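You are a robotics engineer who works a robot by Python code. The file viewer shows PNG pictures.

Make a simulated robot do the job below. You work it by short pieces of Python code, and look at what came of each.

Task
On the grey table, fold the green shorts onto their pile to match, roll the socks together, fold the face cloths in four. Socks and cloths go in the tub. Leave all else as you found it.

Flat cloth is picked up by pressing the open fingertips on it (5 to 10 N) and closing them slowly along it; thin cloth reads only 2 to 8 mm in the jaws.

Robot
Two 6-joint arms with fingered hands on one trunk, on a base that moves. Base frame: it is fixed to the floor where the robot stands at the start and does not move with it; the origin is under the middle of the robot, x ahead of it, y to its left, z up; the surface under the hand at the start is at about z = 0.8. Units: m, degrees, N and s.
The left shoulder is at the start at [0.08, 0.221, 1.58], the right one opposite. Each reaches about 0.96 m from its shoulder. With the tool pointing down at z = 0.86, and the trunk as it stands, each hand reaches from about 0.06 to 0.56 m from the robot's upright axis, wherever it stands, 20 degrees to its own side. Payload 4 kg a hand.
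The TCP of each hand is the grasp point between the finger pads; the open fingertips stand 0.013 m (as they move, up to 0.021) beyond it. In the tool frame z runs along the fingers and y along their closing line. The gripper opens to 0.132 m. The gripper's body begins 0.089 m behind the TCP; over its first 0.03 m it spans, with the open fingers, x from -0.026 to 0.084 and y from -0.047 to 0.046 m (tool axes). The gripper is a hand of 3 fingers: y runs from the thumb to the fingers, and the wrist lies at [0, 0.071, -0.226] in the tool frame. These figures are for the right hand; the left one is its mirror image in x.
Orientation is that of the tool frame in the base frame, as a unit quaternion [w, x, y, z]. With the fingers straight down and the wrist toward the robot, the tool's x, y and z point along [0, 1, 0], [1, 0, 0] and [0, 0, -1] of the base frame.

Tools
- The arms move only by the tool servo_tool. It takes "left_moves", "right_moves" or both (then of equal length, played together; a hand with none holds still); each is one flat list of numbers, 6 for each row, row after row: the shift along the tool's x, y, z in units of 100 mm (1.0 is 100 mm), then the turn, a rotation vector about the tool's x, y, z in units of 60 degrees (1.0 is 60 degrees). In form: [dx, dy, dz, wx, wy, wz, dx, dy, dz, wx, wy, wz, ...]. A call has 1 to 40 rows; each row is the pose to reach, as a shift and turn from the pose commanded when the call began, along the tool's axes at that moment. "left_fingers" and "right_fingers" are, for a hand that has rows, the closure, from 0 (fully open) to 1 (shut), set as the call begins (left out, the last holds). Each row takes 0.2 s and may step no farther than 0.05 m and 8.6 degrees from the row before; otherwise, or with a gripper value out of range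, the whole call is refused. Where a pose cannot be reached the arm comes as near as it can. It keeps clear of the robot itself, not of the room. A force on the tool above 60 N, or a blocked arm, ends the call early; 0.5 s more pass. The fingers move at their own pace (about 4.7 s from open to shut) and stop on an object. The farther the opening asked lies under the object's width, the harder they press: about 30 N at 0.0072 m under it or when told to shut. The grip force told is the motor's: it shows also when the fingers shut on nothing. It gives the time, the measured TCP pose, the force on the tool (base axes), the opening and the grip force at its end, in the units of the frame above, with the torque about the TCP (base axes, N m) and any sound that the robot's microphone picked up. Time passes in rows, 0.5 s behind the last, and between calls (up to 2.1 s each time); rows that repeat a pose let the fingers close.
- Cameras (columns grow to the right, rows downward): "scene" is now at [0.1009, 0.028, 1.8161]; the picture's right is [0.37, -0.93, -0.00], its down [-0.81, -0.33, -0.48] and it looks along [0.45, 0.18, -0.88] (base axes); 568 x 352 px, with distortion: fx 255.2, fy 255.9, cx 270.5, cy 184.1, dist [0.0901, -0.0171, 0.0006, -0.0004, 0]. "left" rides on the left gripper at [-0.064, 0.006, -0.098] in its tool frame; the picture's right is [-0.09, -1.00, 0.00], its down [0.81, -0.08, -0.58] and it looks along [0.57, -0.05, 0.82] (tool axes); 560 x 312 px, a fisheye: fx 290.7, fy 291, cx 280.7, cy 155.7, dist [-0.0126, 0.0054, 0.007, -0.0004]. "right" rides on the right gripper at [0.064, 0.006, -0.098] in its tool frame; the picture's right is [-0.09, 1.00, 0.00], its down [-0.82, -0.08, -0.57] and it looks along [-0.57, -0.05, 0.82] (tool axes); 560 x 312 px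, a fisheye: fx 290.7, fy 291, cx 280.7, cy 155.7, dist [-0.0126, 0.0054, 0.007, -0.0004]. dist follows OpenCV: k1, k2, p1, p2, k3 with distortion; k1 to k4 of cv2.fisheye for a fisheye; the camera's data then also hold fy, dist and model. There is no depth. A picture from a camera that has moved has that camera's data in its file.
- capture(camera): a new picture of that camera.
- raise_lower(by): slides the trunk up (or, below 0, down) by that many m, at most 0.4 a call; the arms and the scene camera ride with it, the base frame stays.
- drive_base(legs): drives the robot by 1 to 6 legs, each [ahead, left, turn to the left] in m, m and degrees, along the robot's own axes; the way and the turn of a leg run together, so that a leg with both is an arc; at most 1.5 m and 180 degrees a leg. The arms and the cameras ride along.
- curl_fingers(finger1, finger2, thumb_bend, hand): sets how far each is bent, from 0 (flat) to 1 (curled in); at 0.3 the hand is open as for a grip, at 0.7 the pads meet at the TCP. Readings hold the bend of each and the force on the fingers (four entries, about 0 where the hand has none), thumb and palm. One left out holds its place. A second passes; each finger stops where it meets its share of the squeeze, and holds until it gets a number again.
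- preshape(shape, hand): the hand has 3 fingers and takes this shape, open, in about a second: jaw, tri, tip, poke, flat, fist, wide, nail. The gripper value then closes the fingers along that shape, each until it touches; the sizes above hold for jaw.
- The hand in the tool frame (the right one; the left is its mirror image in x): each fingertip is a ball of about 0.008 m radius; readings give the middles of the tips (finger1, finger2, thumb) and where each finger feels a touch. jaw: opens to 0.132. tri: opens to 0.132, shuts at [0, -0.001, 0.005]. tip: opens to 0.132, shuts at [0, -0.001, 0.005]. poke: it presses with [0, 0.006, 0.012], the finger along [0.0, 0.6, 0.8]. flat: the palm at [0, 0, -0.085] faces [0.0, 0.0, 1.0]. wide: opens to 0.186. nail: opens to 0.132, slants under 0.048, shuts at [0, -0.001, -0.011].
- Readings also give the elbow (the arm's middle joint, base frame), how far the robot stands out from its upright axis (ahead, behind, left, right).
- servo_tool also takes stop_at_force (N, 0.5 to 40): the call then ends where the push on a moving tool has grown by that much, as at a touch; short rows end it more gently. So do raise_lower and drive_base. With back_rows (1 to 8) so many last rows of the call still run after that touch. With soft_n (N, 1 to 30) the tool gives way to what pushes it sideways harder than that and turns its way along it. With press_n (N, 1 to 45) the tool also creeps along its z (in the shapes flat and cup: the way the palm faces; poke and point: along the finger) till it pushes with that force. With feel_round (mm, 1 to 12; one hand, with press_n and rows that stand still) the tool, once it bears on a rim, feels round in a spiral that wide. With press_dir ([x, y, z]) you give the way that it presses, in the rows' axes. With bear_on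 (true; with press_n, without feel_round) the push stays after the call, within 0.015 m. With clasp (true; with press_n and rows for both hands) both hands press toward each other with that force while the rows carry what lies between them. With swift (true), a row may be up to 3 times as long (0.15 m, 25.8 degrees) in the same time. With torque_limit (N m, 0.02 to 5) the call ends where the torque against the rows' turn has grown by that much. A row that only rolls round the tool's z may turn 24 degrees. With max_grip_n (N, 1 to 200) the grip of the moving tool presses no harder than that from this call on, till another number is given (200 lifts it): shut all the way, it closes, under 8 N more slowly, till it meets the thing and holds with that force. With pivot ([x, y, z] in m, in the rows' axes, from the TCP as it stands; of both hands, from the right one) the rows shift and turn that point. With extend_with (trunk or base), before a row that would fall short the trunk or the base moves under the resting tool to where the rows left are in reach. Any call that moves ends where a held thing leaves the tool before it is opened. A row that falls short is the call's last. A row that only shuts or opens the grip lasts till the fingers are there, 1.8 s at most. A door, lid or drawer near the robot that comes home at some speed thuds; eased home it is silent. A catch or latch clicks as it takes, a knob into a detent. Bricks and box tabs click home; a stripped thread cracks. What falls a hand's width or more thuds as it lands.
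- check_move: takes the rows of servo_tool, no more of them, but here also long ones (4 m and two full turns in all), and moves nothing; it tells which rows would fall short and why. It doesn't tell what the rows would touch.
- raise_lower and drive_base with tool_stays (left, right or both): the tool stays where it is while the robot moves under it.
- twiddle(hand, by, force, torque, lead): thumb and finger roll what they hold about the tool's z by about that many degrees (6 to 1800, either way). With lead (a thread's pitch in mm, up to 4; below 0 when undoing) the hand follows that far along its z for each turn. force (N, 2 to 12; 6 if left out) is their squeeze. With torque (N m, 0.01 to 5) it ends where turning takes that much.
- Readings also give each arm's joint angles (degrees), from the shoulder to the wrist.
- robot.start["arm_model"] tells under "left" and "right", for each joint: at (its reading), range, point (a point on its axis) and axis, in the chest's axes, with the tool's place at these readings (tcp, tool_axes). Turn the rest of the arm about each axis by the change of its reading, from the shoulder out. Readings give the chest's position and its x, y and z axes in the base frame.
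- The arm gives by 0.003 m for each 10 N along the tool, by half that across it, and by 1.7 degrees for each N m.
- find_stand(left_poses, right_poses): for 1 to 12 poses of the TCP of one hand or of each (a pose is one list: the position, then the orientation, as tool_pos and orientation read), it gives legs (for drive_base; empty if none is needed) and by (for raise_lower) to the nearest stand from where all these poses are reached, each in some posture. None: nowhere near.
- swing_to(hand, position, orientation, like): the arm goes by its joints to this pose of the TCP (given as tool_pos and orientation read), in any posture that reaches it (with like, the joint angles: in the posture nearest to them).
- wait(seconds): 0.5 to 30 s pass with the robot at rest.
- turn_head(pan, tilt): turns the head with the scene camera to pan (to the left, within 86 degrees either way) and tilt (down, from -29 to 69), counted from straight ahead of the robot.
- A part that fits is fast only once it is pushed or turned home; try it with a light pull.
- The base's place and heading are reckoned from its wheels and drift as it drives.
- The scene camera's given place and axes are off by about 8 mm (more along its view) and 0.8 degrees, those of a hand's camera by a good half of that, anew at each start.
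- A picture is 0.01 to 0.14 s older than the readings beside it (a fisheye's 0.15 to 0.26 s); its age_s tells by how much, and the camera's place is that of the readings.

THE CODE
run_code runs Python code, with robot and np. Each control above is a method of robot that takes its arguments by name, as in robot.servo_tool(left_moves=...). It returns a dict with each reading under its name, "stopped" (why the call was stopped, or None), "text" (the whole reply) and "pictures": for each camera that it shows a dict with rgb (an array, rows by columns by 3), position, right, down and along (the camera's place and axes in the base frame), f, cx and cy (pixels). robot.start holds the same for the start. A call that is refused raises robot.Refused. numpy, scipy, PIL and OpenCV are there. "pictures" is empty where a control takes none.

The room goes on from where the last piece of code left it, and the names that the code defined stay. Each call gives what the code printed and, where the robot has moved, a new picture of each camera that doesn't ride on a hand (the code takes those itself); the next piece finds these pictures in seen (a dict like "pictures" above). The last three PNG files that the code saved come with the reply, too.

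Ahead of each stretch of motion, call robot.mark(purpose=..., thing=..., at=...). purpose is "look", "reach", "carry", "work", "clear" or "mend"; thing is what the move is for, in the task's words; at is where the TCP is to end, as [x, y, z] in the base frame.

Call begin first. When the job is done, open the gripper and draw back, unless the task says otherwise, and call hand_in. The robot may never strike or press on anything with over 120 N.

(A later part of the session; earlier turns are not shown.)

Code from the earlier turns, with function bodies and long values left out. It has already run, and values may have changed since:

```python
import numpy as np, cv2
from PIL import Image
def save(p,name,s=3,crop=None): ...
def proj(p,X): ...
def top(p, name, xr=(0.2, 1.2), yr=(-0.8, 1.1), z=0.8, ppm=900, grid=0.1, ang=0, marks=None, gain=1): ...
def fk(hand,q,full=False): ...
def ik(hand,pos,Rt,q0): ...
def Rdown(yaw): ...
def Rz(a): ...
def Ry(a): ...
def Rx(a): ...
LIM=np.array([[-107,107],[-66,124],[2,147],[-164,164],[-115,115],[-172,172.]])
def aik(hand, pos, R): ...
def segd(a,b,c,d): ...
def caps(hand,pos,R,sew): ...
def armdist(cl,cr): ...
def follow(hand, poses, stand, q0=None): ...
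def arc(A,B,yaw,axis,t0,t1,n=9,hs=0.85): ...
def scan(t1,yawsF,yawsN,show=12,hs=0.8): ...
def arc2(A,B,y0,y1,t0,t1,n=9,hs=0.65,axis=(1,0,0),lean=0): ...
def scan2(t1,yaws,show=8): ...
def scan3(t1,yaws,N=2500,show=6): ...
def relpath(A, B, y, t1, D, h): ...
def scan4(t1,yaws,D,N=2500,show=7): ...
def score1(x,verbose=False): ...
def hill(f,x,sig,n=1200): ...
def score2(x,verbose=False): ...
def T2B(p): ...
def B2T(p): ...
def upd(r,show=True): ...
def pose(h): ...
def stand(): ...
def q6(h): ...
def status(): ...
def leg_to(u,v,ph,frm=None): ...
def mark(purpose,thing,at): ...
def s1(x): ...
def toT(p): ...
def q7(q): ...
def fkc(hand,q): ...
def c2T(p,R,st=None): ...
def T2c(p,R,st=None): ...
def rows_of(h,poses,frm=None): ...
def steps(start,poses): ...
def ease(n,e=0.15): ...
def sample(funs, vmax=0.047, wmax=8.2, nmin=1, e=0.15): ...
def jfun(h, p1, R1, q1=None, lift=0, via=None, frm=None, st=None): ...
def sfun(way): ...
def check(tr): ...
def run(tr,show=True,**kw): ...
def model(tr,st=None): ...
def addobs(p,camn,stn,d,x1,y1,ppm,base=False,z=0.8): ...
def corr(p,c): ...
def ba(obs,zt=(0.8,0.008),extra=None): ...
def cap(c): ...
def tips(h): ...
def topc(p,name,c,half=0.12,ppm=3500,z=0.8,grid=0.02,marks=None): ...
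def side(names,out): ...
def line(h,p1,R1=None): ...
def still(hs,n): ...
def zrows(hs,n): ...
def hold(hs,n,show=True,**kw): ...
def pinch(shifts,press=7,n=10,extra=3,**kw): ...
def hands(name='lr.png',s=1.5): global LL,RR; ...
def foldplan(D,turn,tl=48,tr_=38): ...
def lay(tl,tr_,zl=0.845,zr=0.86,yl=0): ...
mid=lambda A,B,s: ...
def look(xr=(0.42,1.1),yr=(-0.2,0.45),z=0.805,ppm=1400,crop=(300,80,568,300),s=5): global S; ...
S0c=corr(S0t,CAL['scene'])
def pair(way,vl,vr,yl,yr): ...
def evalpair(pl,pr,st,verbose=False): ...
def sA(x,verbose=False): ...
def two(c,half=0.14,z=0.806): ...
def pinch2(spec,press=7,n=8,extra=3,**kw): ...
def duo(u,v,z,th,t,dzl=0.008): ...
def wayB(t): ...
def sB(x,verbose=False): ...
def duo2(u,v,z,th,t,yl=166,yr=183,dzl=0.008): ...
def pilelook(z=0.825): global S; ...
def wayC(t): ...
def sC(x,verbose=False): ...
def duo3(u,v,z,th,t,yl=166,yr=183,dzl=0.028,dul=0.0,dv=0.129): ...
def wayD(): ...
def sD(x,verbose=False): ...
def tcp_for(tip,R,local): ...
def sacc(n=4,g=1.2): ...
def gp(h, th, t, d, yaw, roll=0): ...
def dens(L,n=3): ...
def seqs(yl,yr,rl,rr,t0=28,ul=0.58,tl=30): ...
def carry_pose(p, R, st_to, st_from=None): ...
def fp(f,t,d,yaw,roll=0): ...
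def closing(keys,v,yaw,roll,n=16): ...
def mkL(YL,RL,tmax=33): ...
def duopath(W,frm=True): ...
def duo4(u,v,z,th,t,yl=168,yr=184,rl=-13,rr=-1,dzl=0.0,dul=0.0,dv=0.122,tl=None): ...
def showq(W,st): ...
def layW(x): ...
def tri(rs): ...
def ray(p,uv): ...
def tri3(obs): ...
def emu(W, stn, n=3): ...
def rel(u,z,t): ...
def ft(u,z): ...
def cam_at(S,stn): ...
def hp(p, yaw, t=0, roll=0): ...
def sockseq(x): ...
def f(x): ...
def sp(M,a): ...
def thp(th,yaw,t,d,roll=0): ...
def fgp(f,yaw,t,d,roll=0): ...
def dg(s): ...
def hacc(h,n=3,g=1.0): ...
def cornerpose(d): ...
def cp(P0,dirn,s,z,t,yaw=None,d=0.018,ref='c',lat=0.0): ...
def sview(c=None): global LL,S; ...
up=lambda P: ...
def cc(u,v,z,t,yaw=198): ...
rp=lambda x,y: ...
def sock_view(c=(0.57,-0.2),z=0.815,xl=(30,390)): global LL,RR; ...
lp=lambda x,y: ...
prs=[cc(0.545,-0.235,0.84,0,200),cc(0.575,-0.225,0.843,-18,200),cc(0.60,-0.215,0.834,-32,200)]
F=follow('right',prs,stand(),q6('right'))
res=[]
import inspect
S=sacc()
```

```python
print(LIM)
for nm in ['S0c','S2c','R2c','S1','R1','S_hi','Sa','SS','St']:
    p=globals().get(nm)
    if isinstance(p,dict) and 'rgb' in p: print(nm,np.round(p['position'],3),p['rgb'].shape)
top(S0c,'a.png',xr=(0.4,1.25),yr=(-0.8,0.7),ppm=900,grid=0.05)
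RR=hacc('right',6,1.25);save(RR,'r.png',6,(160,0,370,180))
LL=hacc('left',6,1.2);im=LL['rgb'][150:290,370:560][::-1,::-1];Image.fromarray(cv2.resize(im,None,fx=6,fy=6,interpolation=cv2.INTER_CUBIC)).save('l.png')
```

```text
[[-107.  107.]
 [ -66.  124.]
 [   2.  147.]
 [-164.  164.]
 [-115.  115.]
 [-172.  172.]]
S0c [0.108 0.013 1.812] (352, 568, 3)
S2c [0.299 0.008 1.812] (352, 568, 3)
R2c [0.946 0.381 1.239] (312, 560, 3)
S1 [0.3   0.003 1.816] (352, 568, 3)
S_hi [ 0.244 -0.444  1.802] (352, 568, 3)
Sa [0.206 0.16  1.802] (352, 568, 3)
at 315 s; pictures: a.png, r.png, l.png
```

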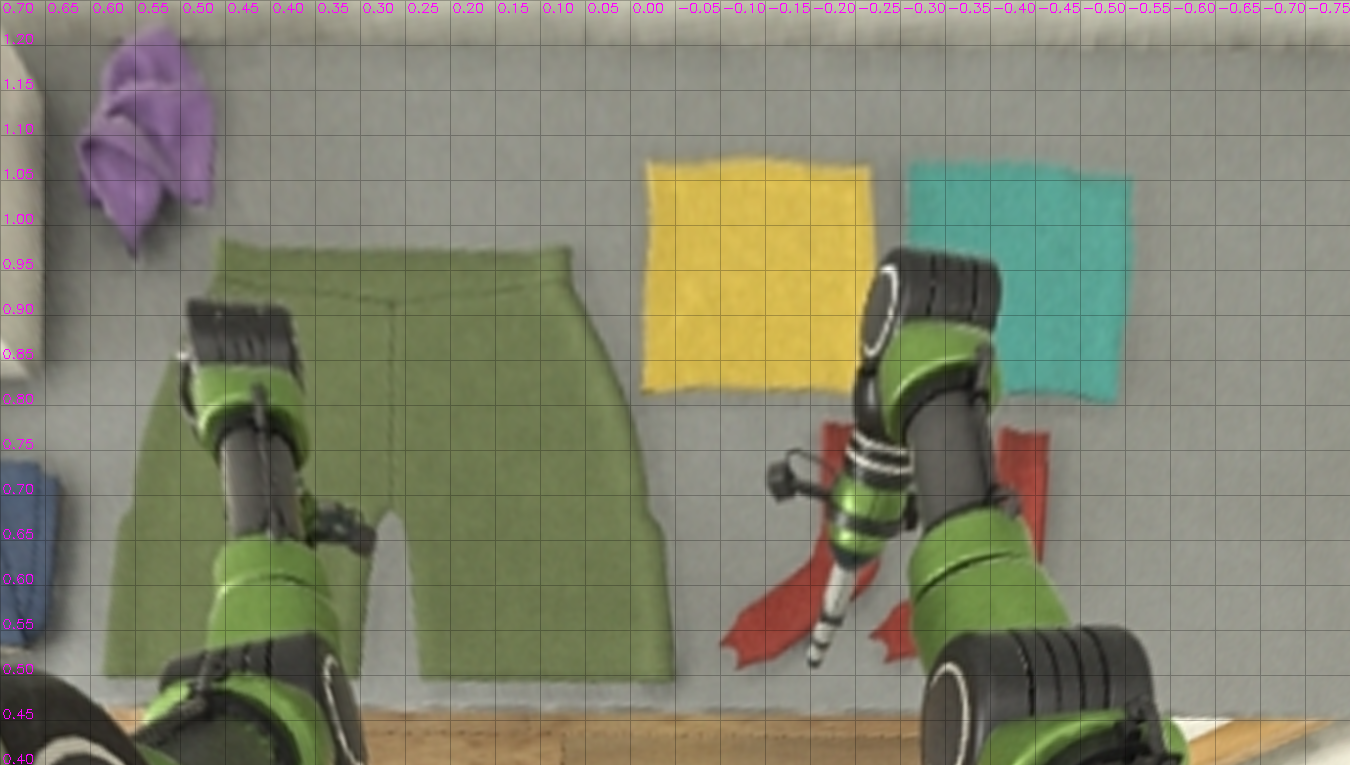

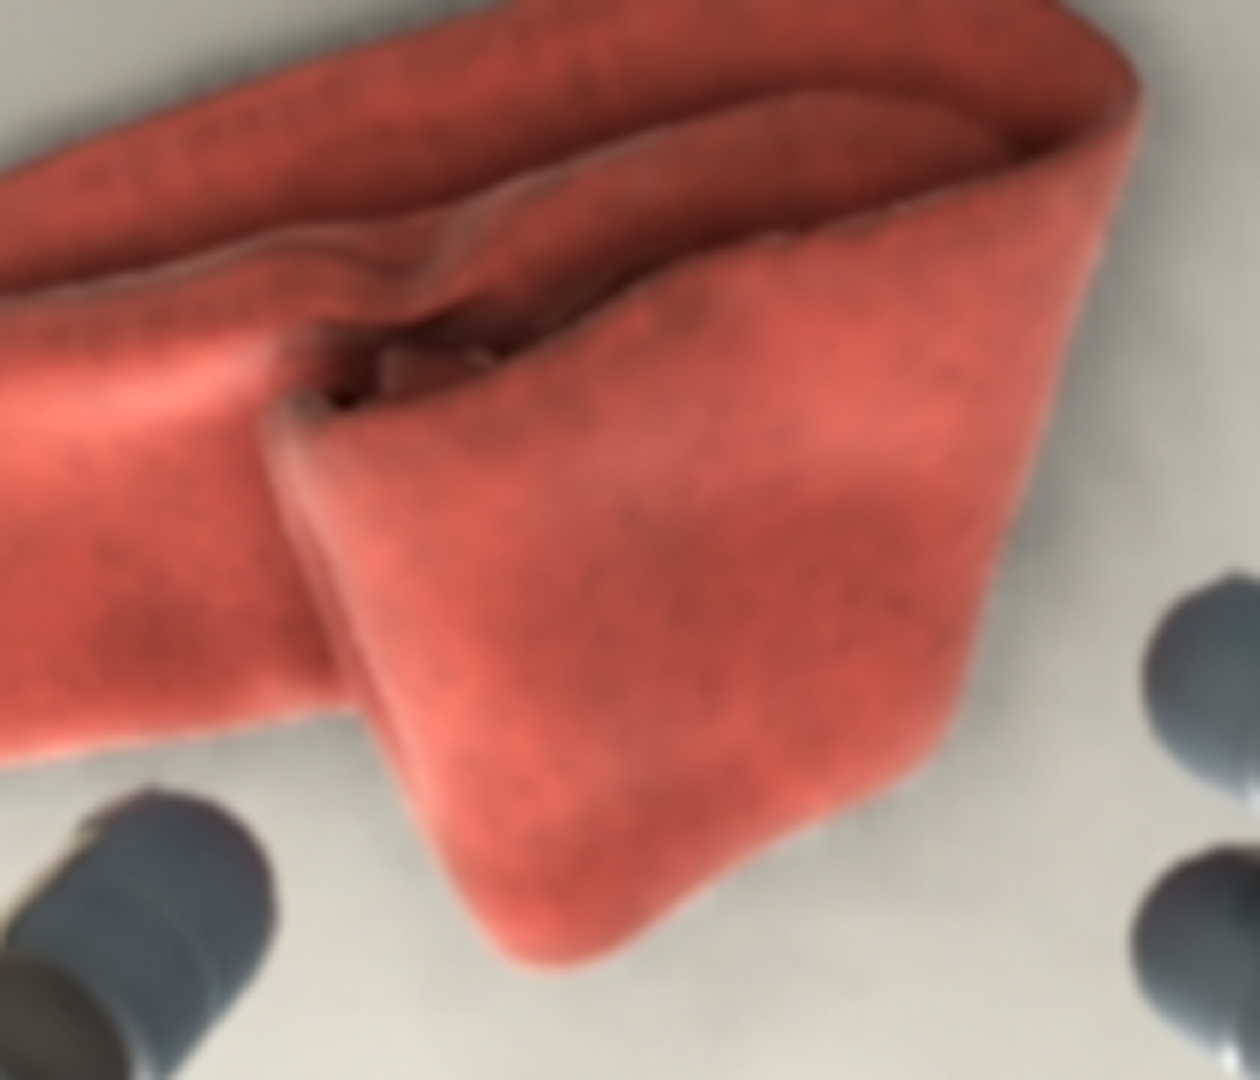

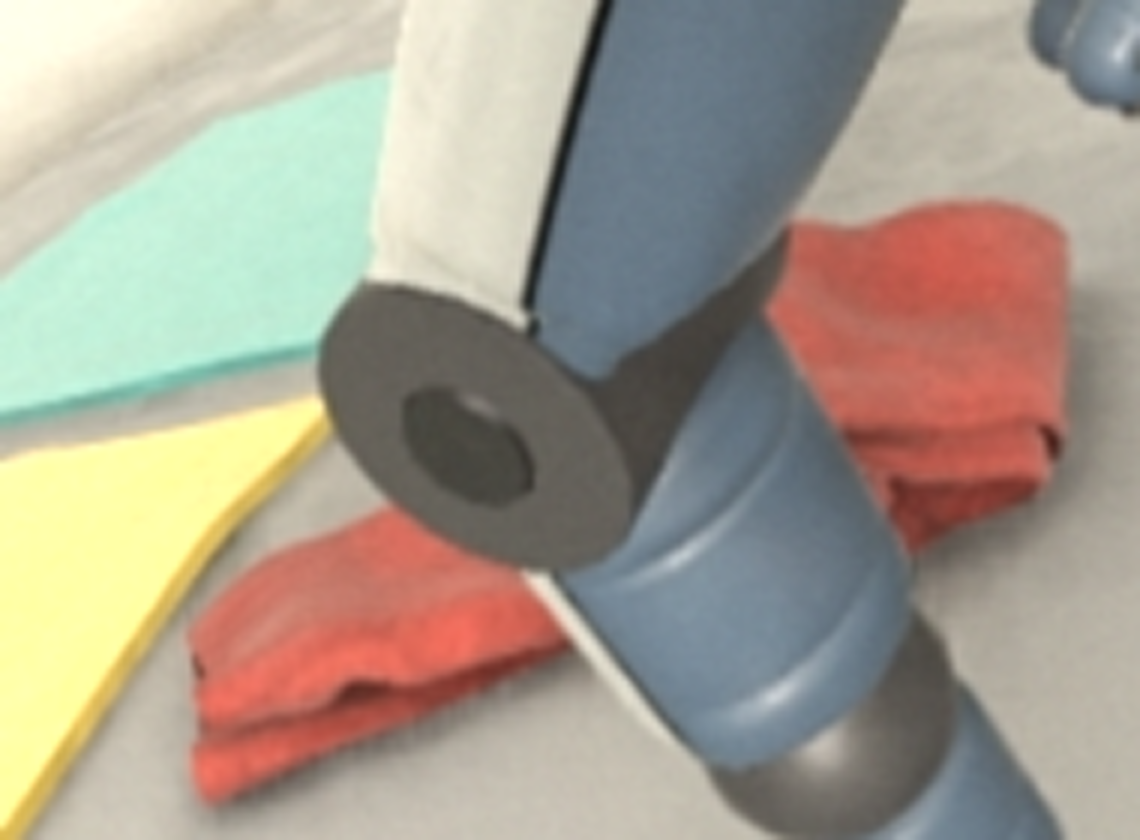

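```python
P0=(0.681,-0.182)
G1=cp(P0,38,-0.0135,0.8195,2,d=0.052)
print(G1[0])
W=[pose('right'),cp(P0,38,-0.016,0.848,2,yaw=214),G1]
tr=sample({'right':sfun(W)},vmax=0.012,nmin=6);model(tr);r=check(tr)
# later poses
L=[G1,cc(0.655,-0.197,0.85,0,212),cc(0.60,-0.21,0.862,-15,200),cc(0.55,-0.215,0.855,-35,192),cc(0.525,-0.217,0.84,-45,188),cc(0.535,-0.216,0.828,-43,188),cc(0.52,-0.216,0.83,-10,188),cc(0.47,-0.22,0.825,10,185),cc(0.462,-0.22,0.812,55,185),cc(0.47,-0.22,0.85,30,185),cc(0.50,-0.22,0.86,-30,185),cc(0.51,-0.22,0.84,-55,185)]
m,Q,C=follow('right',dens(L,2),stand(),q6('right'));print(m);print(None if Q is None else np.round(Q).astype(int))
r=robot.check_move(right_moves=rows_of('right',dens(L,3)));print(r['text'][:600])
```

```text
[ 0.6702 -0.1904  0.824 ]
right 6 margin 17.3 (array([ -29.,   16.,   83.,  -27.,  -72., -155.]), array([ -26.,   17.,   92.,  -17.,  -62., -142.])) zmin 0.824
check: every row is in reach
right fingertips at the last pose, as now bent (base frame): [[0.678, -0.091, 0.817], [0.66, -0.076, 0.817], [0.722, -0.021, 0.821]]
11.662578467013773
[[ -26   17   83  -17  -62 -155]
 [ -27   17   86  -19  -66 -152]
 [ -27   17   89  -20  -71 -149]
 [ -28   19   88  -19  -81 -144]
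 [ -29   21   87  -17  -89 -139]
 [ -28   23   83  -11  -95 -135]
 [ -27   24   79   -4 -100 -131]
 [ -26   25   76    0 -100 -129]
 [ -25   25   73    4 -101 -128]
 [ -25   25   72    3  -99 -128]
 [ -25   25   71    2  -98 -128]
 [ -32   18   85  -12  -96 -124]
 [ -40   13   93  -27  -92 -118]
 [ -48   10   95  -39  -93 -110]
 [ -56    9   94  -50  -95 -102]
 [ -66    9   82  -73  -96  -89]
 [ -73   14   60  -92 -103  -75]
 [ -70   10   78  -82  -99  -86]
 [ -65    8   90  -71  -97  -96]
 [ -49   11   99  -40  -98 -111]
 [ -33   18   91   -9 -103 -120]
 [ -27   21   81    2 -103 -122]
 [ -23   26   67   12 -102 -126]]
right hand would fall short: row 23, 24, 25, 26, 27, 28, 29 (row 23: the arm would meet the other arm; short by 0.003 m and 7.0 degrees; another posture of the arm reaches the last pose; with extend_with the robot looks for a place from which the rows are in reach)
right fingertips at the last pose, as now bent (base frame): [[0.524, -0.133, 0.872], [0.518, -0.11, 0.872], [0.567, -0.107, 0.805]]
at 315 s; pictures: scene
```

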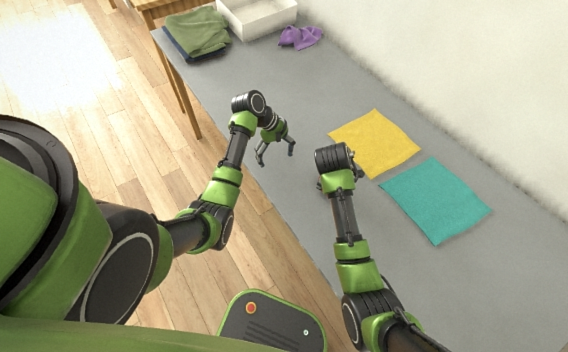

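```python
mark('reach','socks',G1[0])
r=run(tr,right_fingers=0.73,max_grip_n=12)
r=hold(['right'],7,right_fingers=1.0,max_grip_n=12)
print(tips('right').round(4))
sock_view((0.68,-0.19),0.815)
```

```text
t 316.6 stopped None stand [ 0.1788 -0.5252 34.7     1.3701]
left p [0.5547, -0.0296, 0.8588] z [-0.05 -0.2  -0.98] yaw 166.1 F [1.5, 0.0, 0.4] w 0.0925 g 0.0 ff [0.1, 0.0, 0.1, 0.1, 0.0, 0.0] q [  7  20  85  38 -88 134]
right p [0.6697, -0.1905, 0.8243] z [ 0.02  0.02 -1.  ] yaw -142.0 F [0.5, -0.3, 1.9] w 0.0344 g 0.0 ff [0.1, 0.0, 0.0, 0.0, 0.0, 0.1] q [ -26   16   84  -17  -62 -155]
6 rows; ["right joints allow a turn about the tool's z of: [110.0, -10.0]"]
t 320.0 stopped None stand [ 0.1788 -0.5252 34.7     1.3701]
left p [0.5548, -0.0295, 0.8588] z [-0.05 -0.2  -0.98] yaw 166.1 F [1.5, -0.2, 0.3] w 0.0925 g 0.1 ff [0.0, 0.0, 0.0, 0.0, 0.1, 0.1] q [  7  20  85  38 -88 134]
right p [0.6694, -0.1908, 0.8242] z [ 0.02  0.02 -1.  ] yaw -142.1 F [-0.1, -0.7, 2.1] w 0.0006 g 12.4 ff [0.0, 0.1, 0.1, 0.1, 0.1, 0.1] q [ -26   16   84  -17  -62 -154]
[[ 0.6719 -0.2042  0.818 ]
 [ 0.6572 -0.186   0.8177]
 [ 0.6797 -0.1828  0.819 ]]
at 322 s; pictures: scene, l.png, r.png, a.png
```

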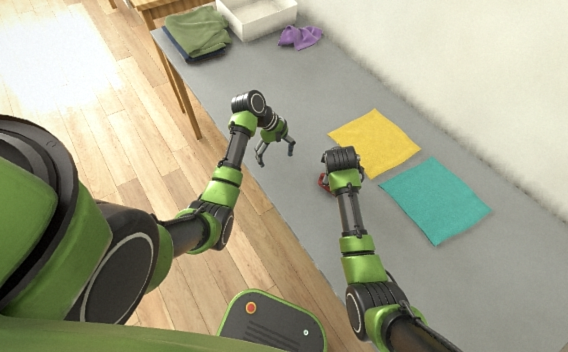

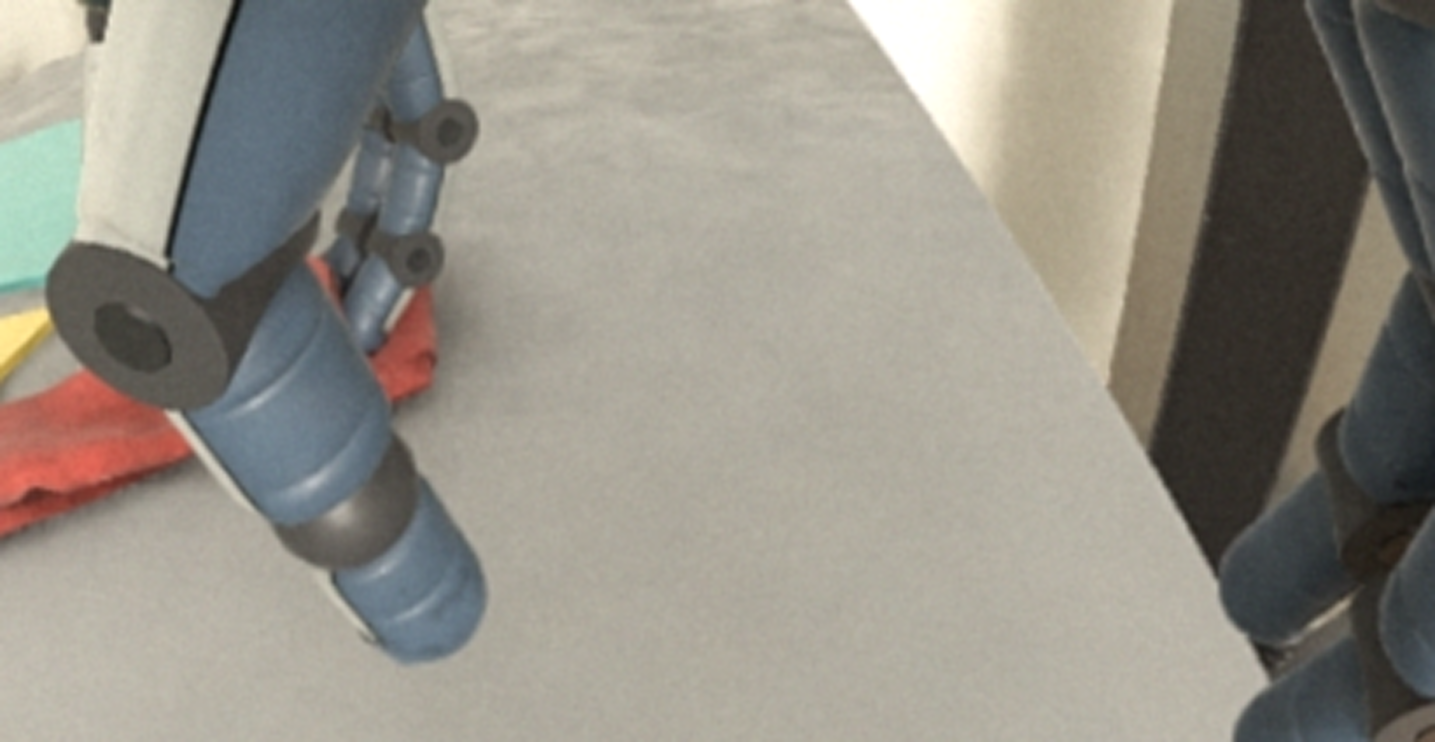

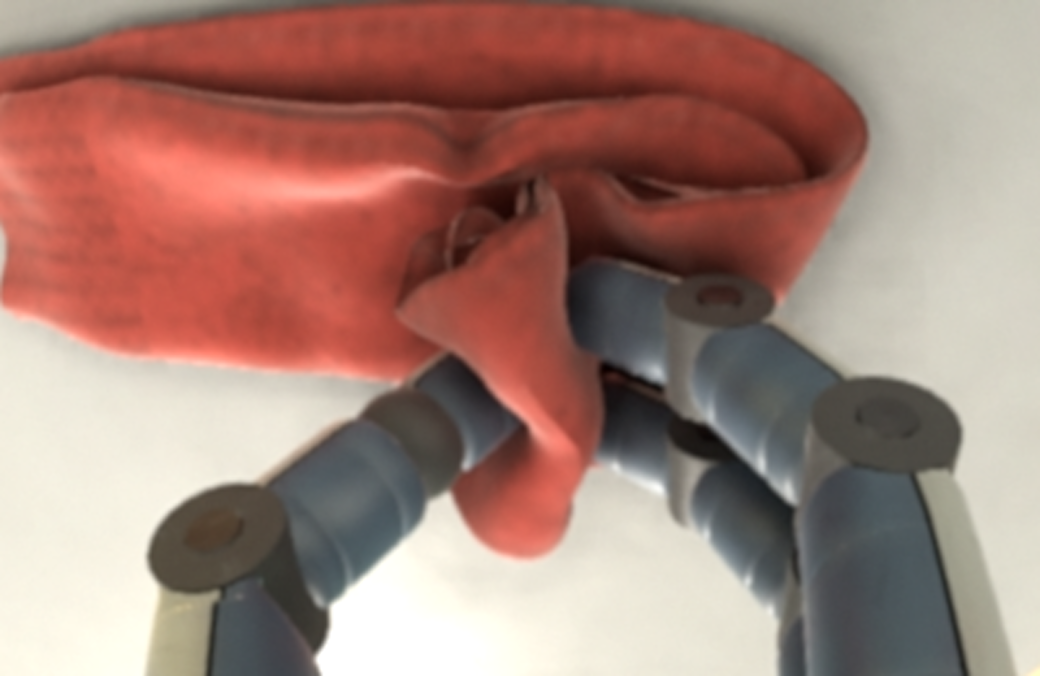

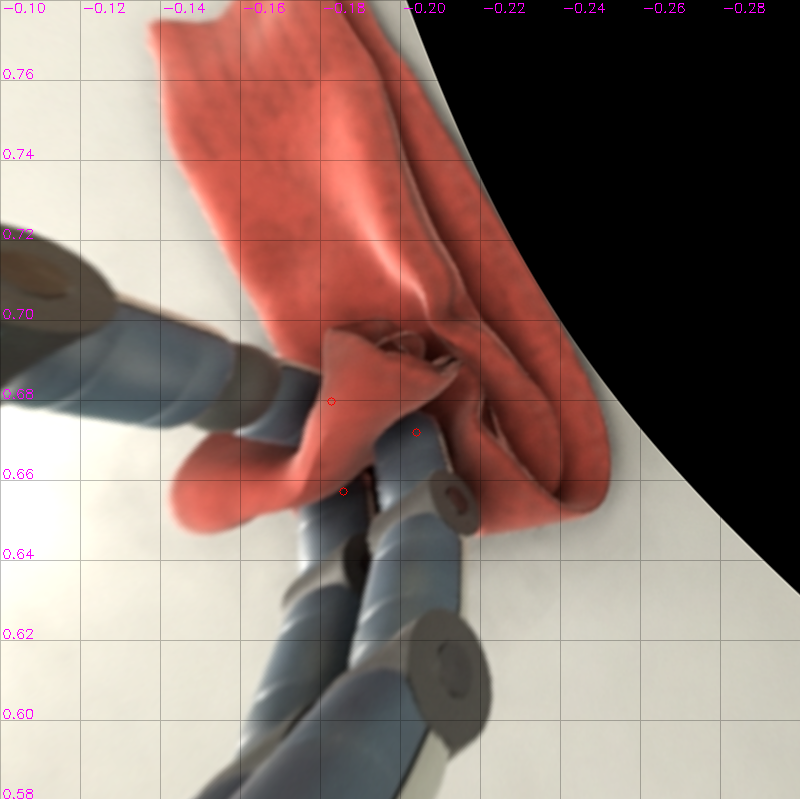

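```python
W=[pose('right'),cc(0.660,-0.195,0.845,0,214),cc(0.62,-0.205,0.862,-10,205),cc(0.575,-0.212,0.862,-24,196)]
tr=sample({'right':sfun(W)},vmax=0.018,wmax=6);model(tr);r=check(tr)
if 'every row' in r['text']:
    mark('work','socks',W[-1][0]);r=run(tr)
sock_view((0.62,-0.2),0.815)
```

```text
right 8 margin 18.5 (array([ -29.,   17.,   84.,  -18.,  -96., -154.]), array([ -26.,   23.,   88.,  -12.,  -65., -135.])) zmin 0.835
check: every row is in reach
right fingertips at the last pose, as now bent (base frame): [[0.606, -0.107, 0.862], [0.594, -0.086, 0.862], [0.616, -0.088, 0.855]]
t 324.1 stopped None stand [ 0.1788 -0.5252 34.7     1.37  ]
left p [0.5548, -0.0295, 0.8588] z [-0.05 -0.2  -0.98] yaw 166.1 F [1.5, -0.3, 0.1] w 0.0925 g 0.1 ff [0.1, 0.1, 0.1, 0.0, 0.0, 0.0] q [  7  20  85  38 -88 134]
right p [0.5766, -0.2116, 0.8656] z [-0.39 -0.11 -0.91] yaw -163.7 F [-0.2, -0.1, 1.1] w 0.0 g 12.2 ff [0.1, 0.1, 0.0, 0.0, 0.1, 0.0] q [ -29   22   86  -12  -96 -135]
8 rows; ["right joints allow a turn about the tool's z of: [40.0, -40.0]"]
at 324 s; pictures: scene, l.png, r.png, a.png
```

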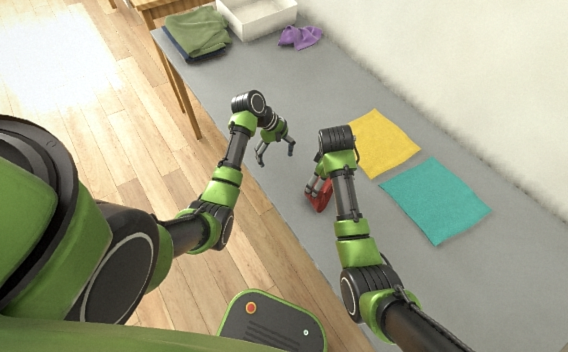

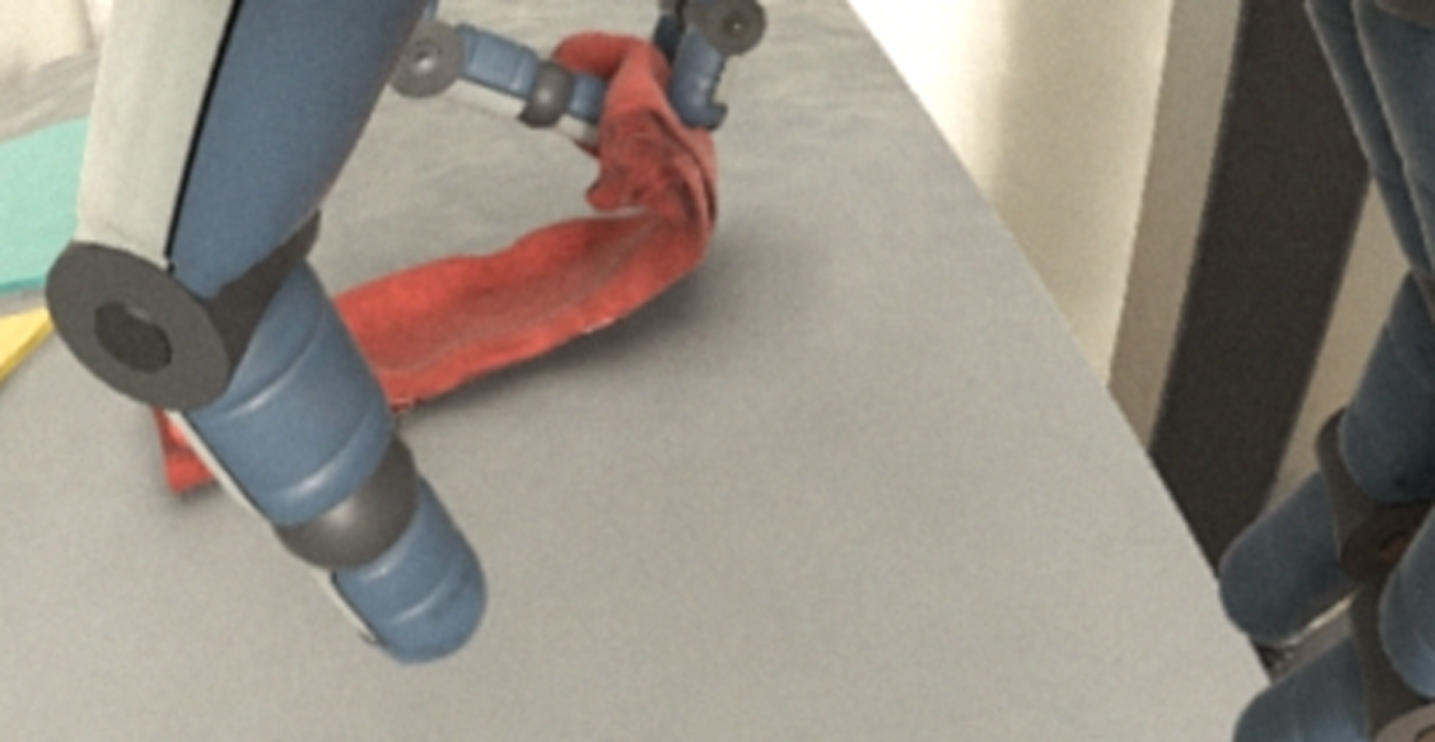

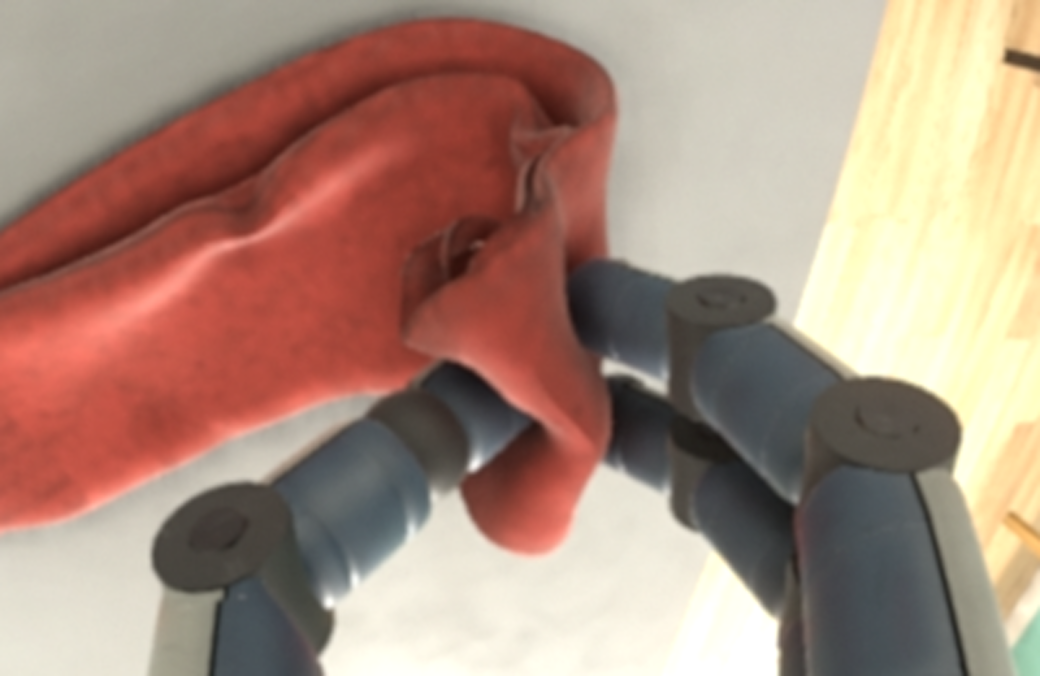

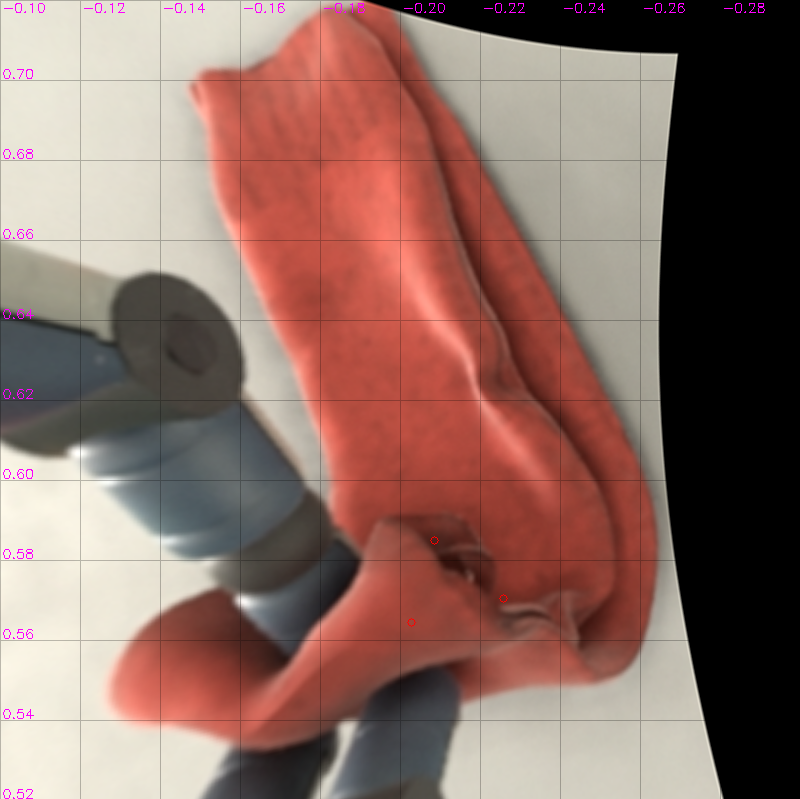

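```python
def lzoom(c,half=45,s=9,g=1.35,n=8,name='l.png'):
    global LL
    LL=hacc('left',n,g);uv=proj(LL,np.array([c]))[0];x,y=int(uv[0]),int(uv[1])
    x0,x1,y0,y1=max(0,x-int(half*1.4)),min(560,x+int(half*1.4)),max(0,y-half),min(312,y+half)
    im=LL['rgb'][y0:y1,x0:x1][::-1,::-1]
    im=cv2.resize(im,None,fx=s,fy=s,interpolation=cv2.INTER_CUBIC)
    bl=cv2.GaussianBlur(im,(0,0),s*1.2);im=cv2.addWeighted(im,1.8,bl,-0.8,0)
    # scale marks on the vertical plane through c
    for du in np.arange(-0.06,0.061,0.02):
        for z in np.arange(0.80,0.881,0.02):
            q=proj(LL,np.array([[np.round(c[0]/0.02)*0.02+du,c[1],z]]))[0];px=(int((x1-0.5-q[0])*s),int((y1-0.5-q[1])*s))
            cv2.circle(im,px,2,(0,255,255),-1)
            if abs(z-0.8)<1e-6: cv2.putText(im,'%.2f'%(np.round(c[0]/0.02)*0.02+du),(px[0]-18,px[1]+18),0,0.5,(0,0,255),1)
    Image.fromarray(im).save(name)
lzoom((0.58,-0.18,0.835))
RR=hacc('right',8,1.35);save(RR,'r.png',7,(190,10,330,160))
```

```text
at 324 s; pictures: l.png, r.png
```

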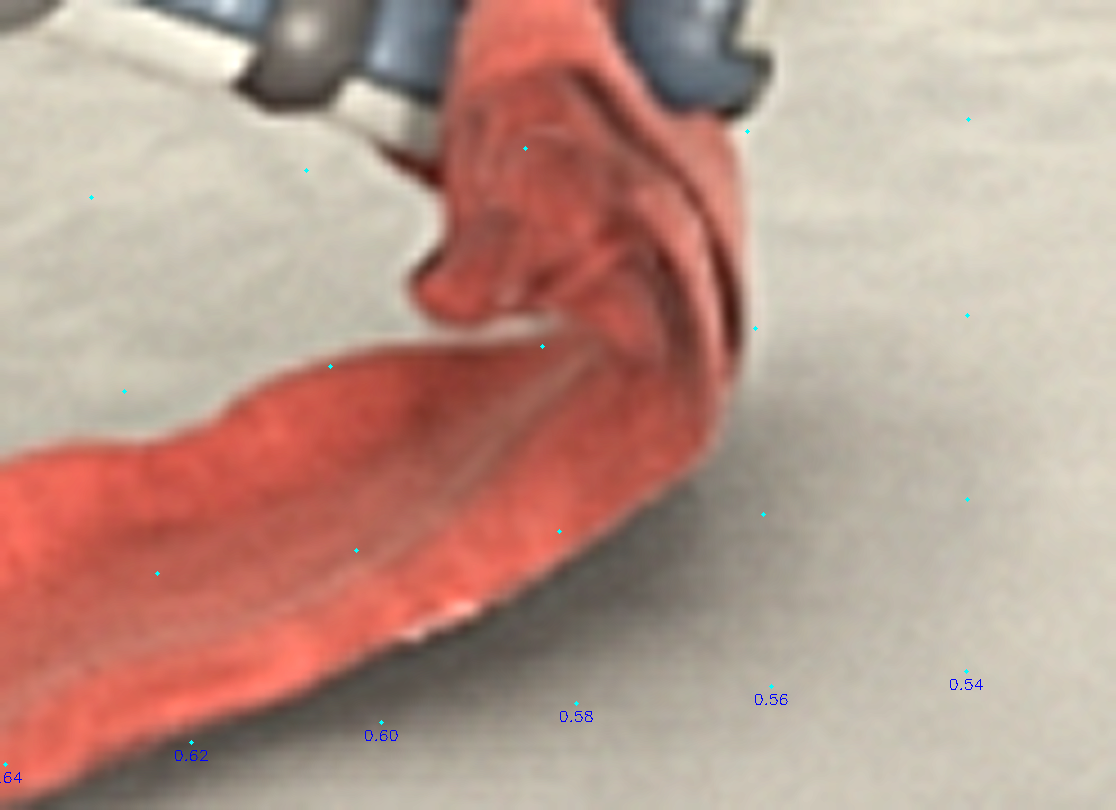

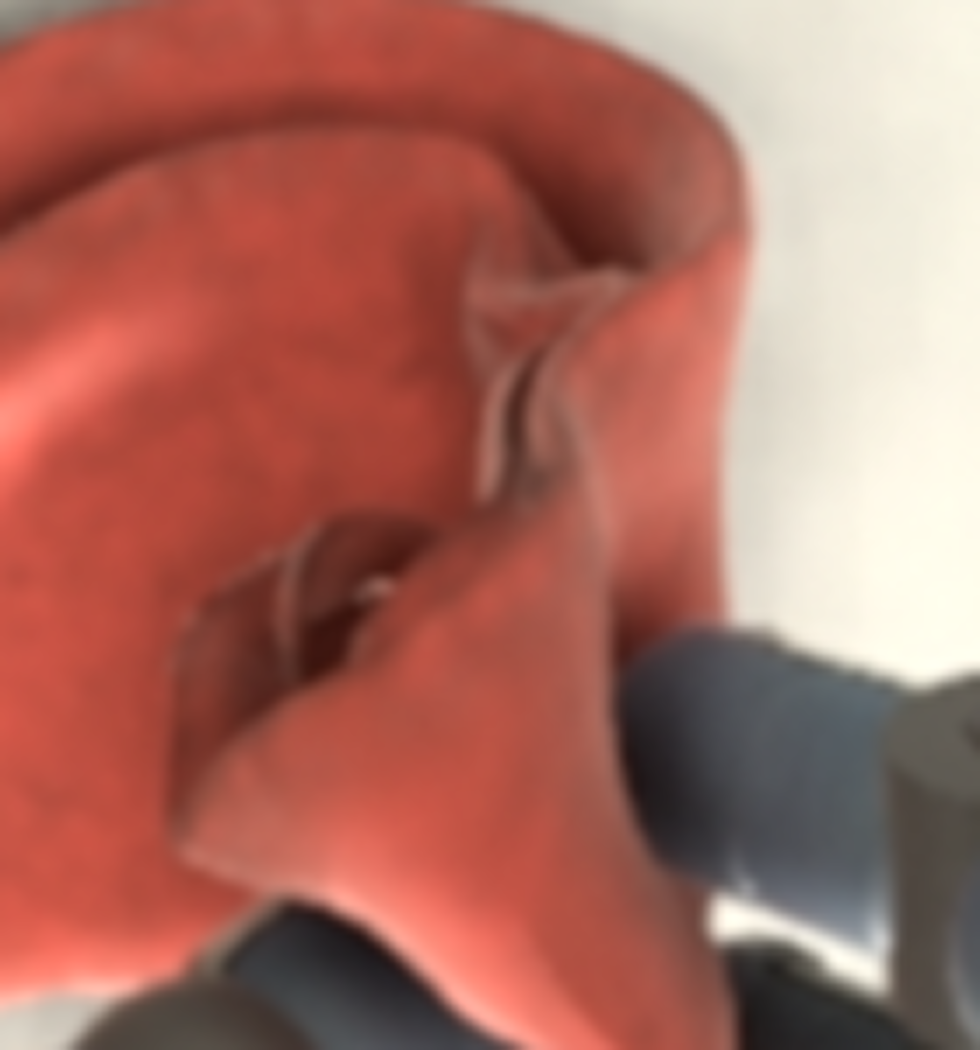

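```python
def tool_pt(h,pic,uv,x=0.011):
    p,R=pose(h);o=R.T@(np.array(pic['position'])-p);d=R.T@ray(pic,uv)[0];return o+d*(x-o[0])/d[0]
kn=tool_pt('right',RR,[[60+220/2.6,540/2.6]]);print('thumb knuckle',kn)
print('rim',tool_pt('right',RR,[[60+152/2.6,550/2.6]]),tool_pt('right',RR,[[60+290/2.6,525/2.6]]))
print('f dip',tool_pt('right',RR,[[60+720/2.6,298/2.6]],0.022),'f pip',tool_pt('right',RR,[[60+885/2.6,420/2.6]],0.023))
for t in(-45,-55,-60,-65,-70):
    R=hp((0,0,0),180,t)[1];print(t,(R@(np.array([0,kn[1],kn[2]])-[0,0,0.0045])).round(4))
for tt in (-60,-65,-70):
    W=[pose('right'),cc(0.548,-0.214,0.858,-42,194),cc(0.528,-0.215,0.85,tt+5,192),cc(0.527,-0.215,0.841,tt,192)]
    tr=sample({'right':sfun(W)},vmax=0.018,wmax=7);model(tr);r=check(tr)
```

```text
thumb knuckle [ 0.011  -0.0379 -0.0443]
rim [ 0.011  -0.0471 -0.046 ] [ 0.011  -0.0294 -0.042 ]
f dip [ 0.022   0.022  -0.0169] f pip [ 0.023   0.0337 -0.0453]
-45 [ 0.0613 -0.      0.0077]
-55 [ 0.0617 -0.     -0.003 ]
-60 [ 0.0612 -0.     -0.0084]
-65 [ 0.0603 -0.     -0.0137]
-70 [ 0.0589 -0.     -0.0189]
right 6 margin 12.9 (array([ -27.,   24.,   52.,   -8., -102., -135.]), array([ -22.,   34.,   82.,   14.,  -97., -133.])) zmin 0.843
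check: every row is in reach
right fingertips at the last pose, as now bent (base frame): [[0.56, -0.119, 0.846], [0.55, -0.097, 0.846], [0.565, -0.103, 0.831]]
right 7 margin 12.8 (array([ -27.,   24.,   43.,   -8., -102., -137.]), array([ -21.,   38.,   82.,   17.,  -97., -134.])) zmin 0.843
check: every row is in reach
right fingertips at the last pose, as now bent (base frame): [[0.56, -0.119, 0.847], [0.551, -0.097, 0.847], [0.565, -0.104, 0.83]]
right 8 margin 7.6 (array([ -27.,   24.,   30.,   -9., -102., -139.]), array([ -20.,   43.,   82.,   20.,  -96., -134.])) zmin 0.843
check: every row is in reach
right fingertips at the last pose, as now bent (base frame): [[0.561, -0.118, 0.847], [0.551, -0.096, 0.847], [0.564, -0.104, 0.83]]
at 324 s; pictures: scene
```

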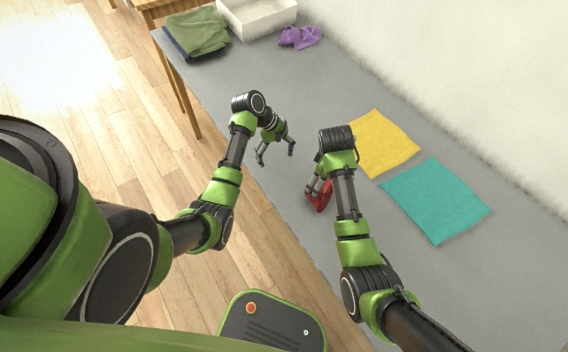

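```python
W=[pose('right'),cc(0.550,-0.214,0.858,-42,194),cc(0.530,-0.215,0.85,-59,192),cc(0.529,-0.215,0.837,-65,192)]
tr=sample({'right':sfun(W)},vmax=0.016,wmax=7);r=check(tr)
if 'every row' in r['text']:
    mark('work','socks',W[-1][0]);r=run(tr)
print(tips('right').round(4))
sock_view((0.56,-0.2),0.815);lzoom((0.53,-0.18,0.83))
```

```text
check: every row is in reach
right fingertips at the last pose, as now bent (base frame): [[0.562, -0.118, 0.843], [0.553, -0.096, 0.843], [0.567, -0.103, 0.826]]
t 326.3 stopped None stand [ 0.1788 -0.5252 34.7     1.37  ]
left p [0.5545, -0.0296, 0.8588] z [-0.05 -0.2  -0.98] yaw 166.1 F [1.4, -0.2, 0.1] w 0.0925 g 0.0 ff [0.0, 0.0, 0.0, 0.1, 0.0, 0.1] q [  7  20  86  38 -88 134]
right p [0.5335, -0.2138, 0.838] z [-0.89 -0.18 -0.42] yaw -168.7 F [-1.8, -1.9, 1.7] w 0.0 g 12.6 ff [0.0, 0.1, 0.0, 0.0, 0.1, 0.0] q [ -21   37   43   17  -98 -136]
7 rows; ["right joints allow a turn about the tool's z of: [20.0, -40.0]"]
[[ 0.5262 -0.2281  0.8428]
 [ 0.5229 -0.2038  0.8426]
 [ 0.5336 -0.2145  0.8277]]
at 326 s; pictures: scene, r.png, a.png, l.png
```

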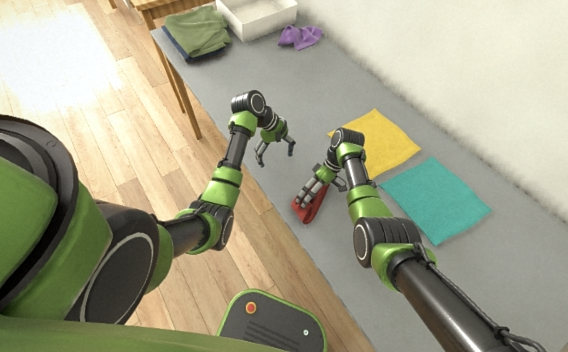

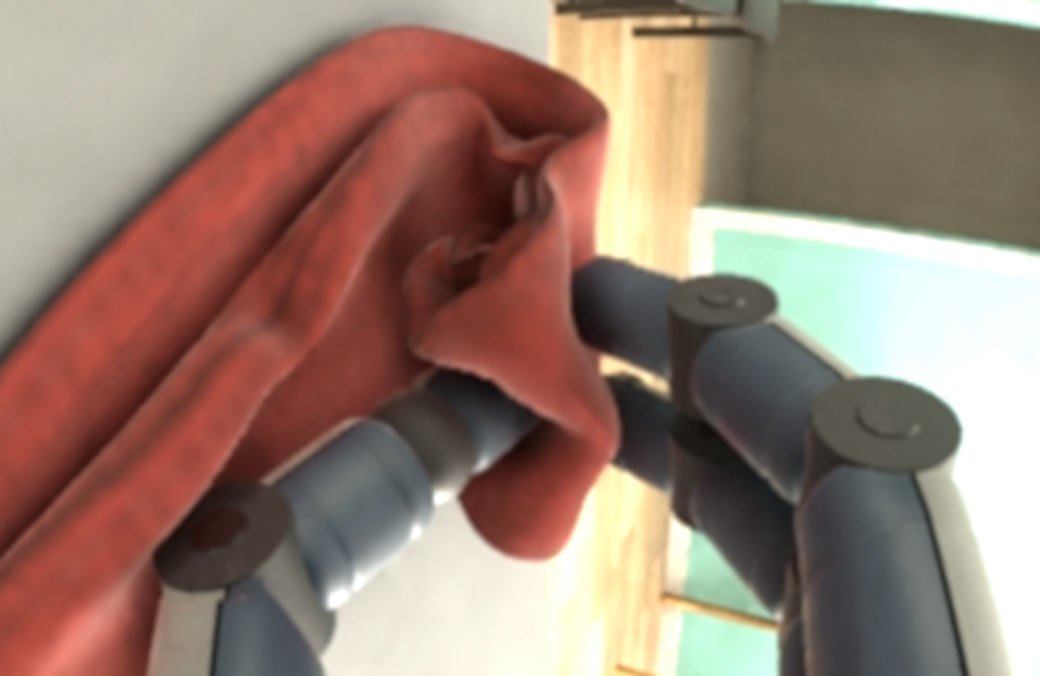

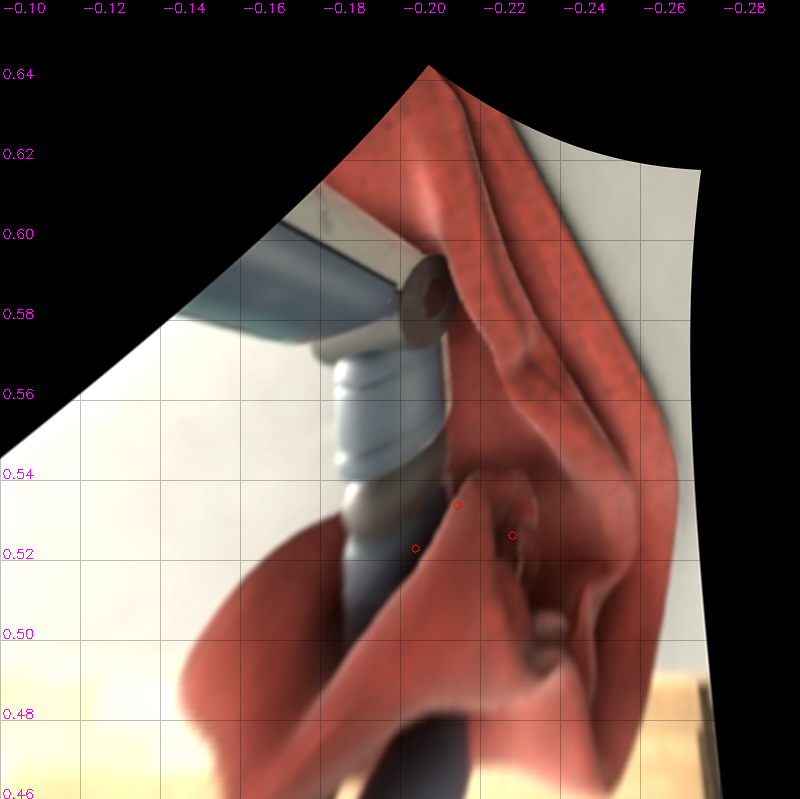

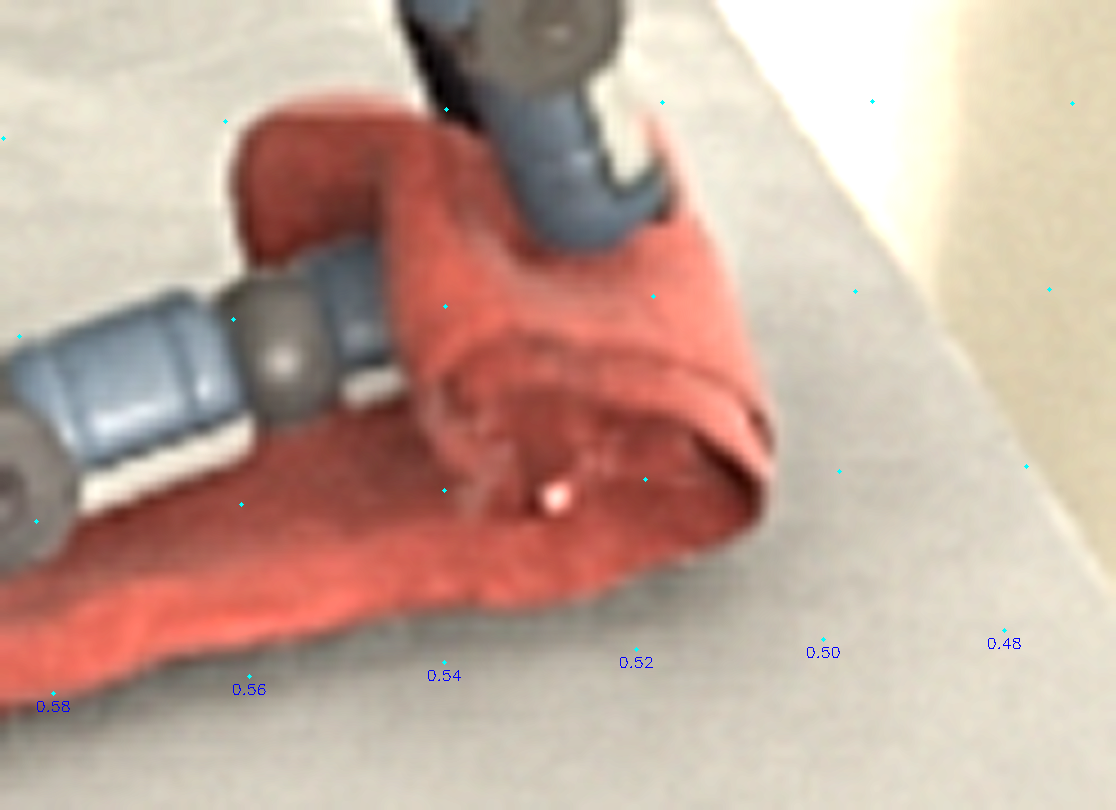

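```python
F0=tips('right')[:2].mean(0);print(F0)
dirn=15;e=Rz(dirn)@[1,0,0]
ds=[0.0236,0.029,0.034,0.035,0.035,0.035,0.035];ts=[-58,-50,-42,-34,-26,-19,-14]
ss=[0.001,0.003,0.006,0.010,0.015,0.020,0.024];zs_=[0.8435,0.8435,0.843,0.841,0.839,0.837,0.835]
rows=[fgp([*(F0+s*e)[:2],z],192,t,d) for s,z,t,d in zip(ss,zs_,ts,ds)]
tr={'right':rows};print(steps(pose('right'),rows));r=check(tr)
if 'every row' in r['text']:
    mark('work','socks',rows[-1][0]);r=run(tr,right_fingers=0.865)
print(tips('right').round(4))
sock_view((0.58,-0.2),0.815);lzoom((0.54,-0.18,0.825))
```

```text
[ 0.5245 -0.2159  0.8427]
(np.float64(0.0058325361607778955), np.float64(8.000000000000009))
check: every row is in reach
right fingertips at the last pose, as now bent (base frame): [[0.592, -0.104, 0.831], [0.582, -0.082, 0.832], [0.603, -0.086, 0.83]]
t 328.3 stopped None stand [ 0.1788 -0.5252 34.7     1.3701]
left p [0.5547, -0.0294, 0.8587] z [-0.05 -0.2  -0.98] yaw 166.1 F [1.1, 0.1, 0.0] w 0.0925 g 0.0 ff [0.0, 0.0, 0.0, 0.0, 0.1, 0.0] q [  7  20  85  38 -88 134]
right p [0.5657, -0.2064, 0.8363] z [-0.23 -0.05 -0.97] yaw -167.7 F [-0.5, -0.9, 0.9] w 0.0181 g 0.0 ff [0.1, 0.1, 0.0, 0.1, 0.0, 0.0] q [ -34   17   88  -22  -89 -127]
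7 rows; ["right joints allow a turn about the tool's z of: [50.0, -40.0]"]
[[ 0.5503 -0.2218  0.8357]
 [ 0.5463 -0.1983  0.8353]
 [ 0.5821 -0.2029  0.8273]]
at 335 s; pictures: scene, r.png, a.png, l.png
```

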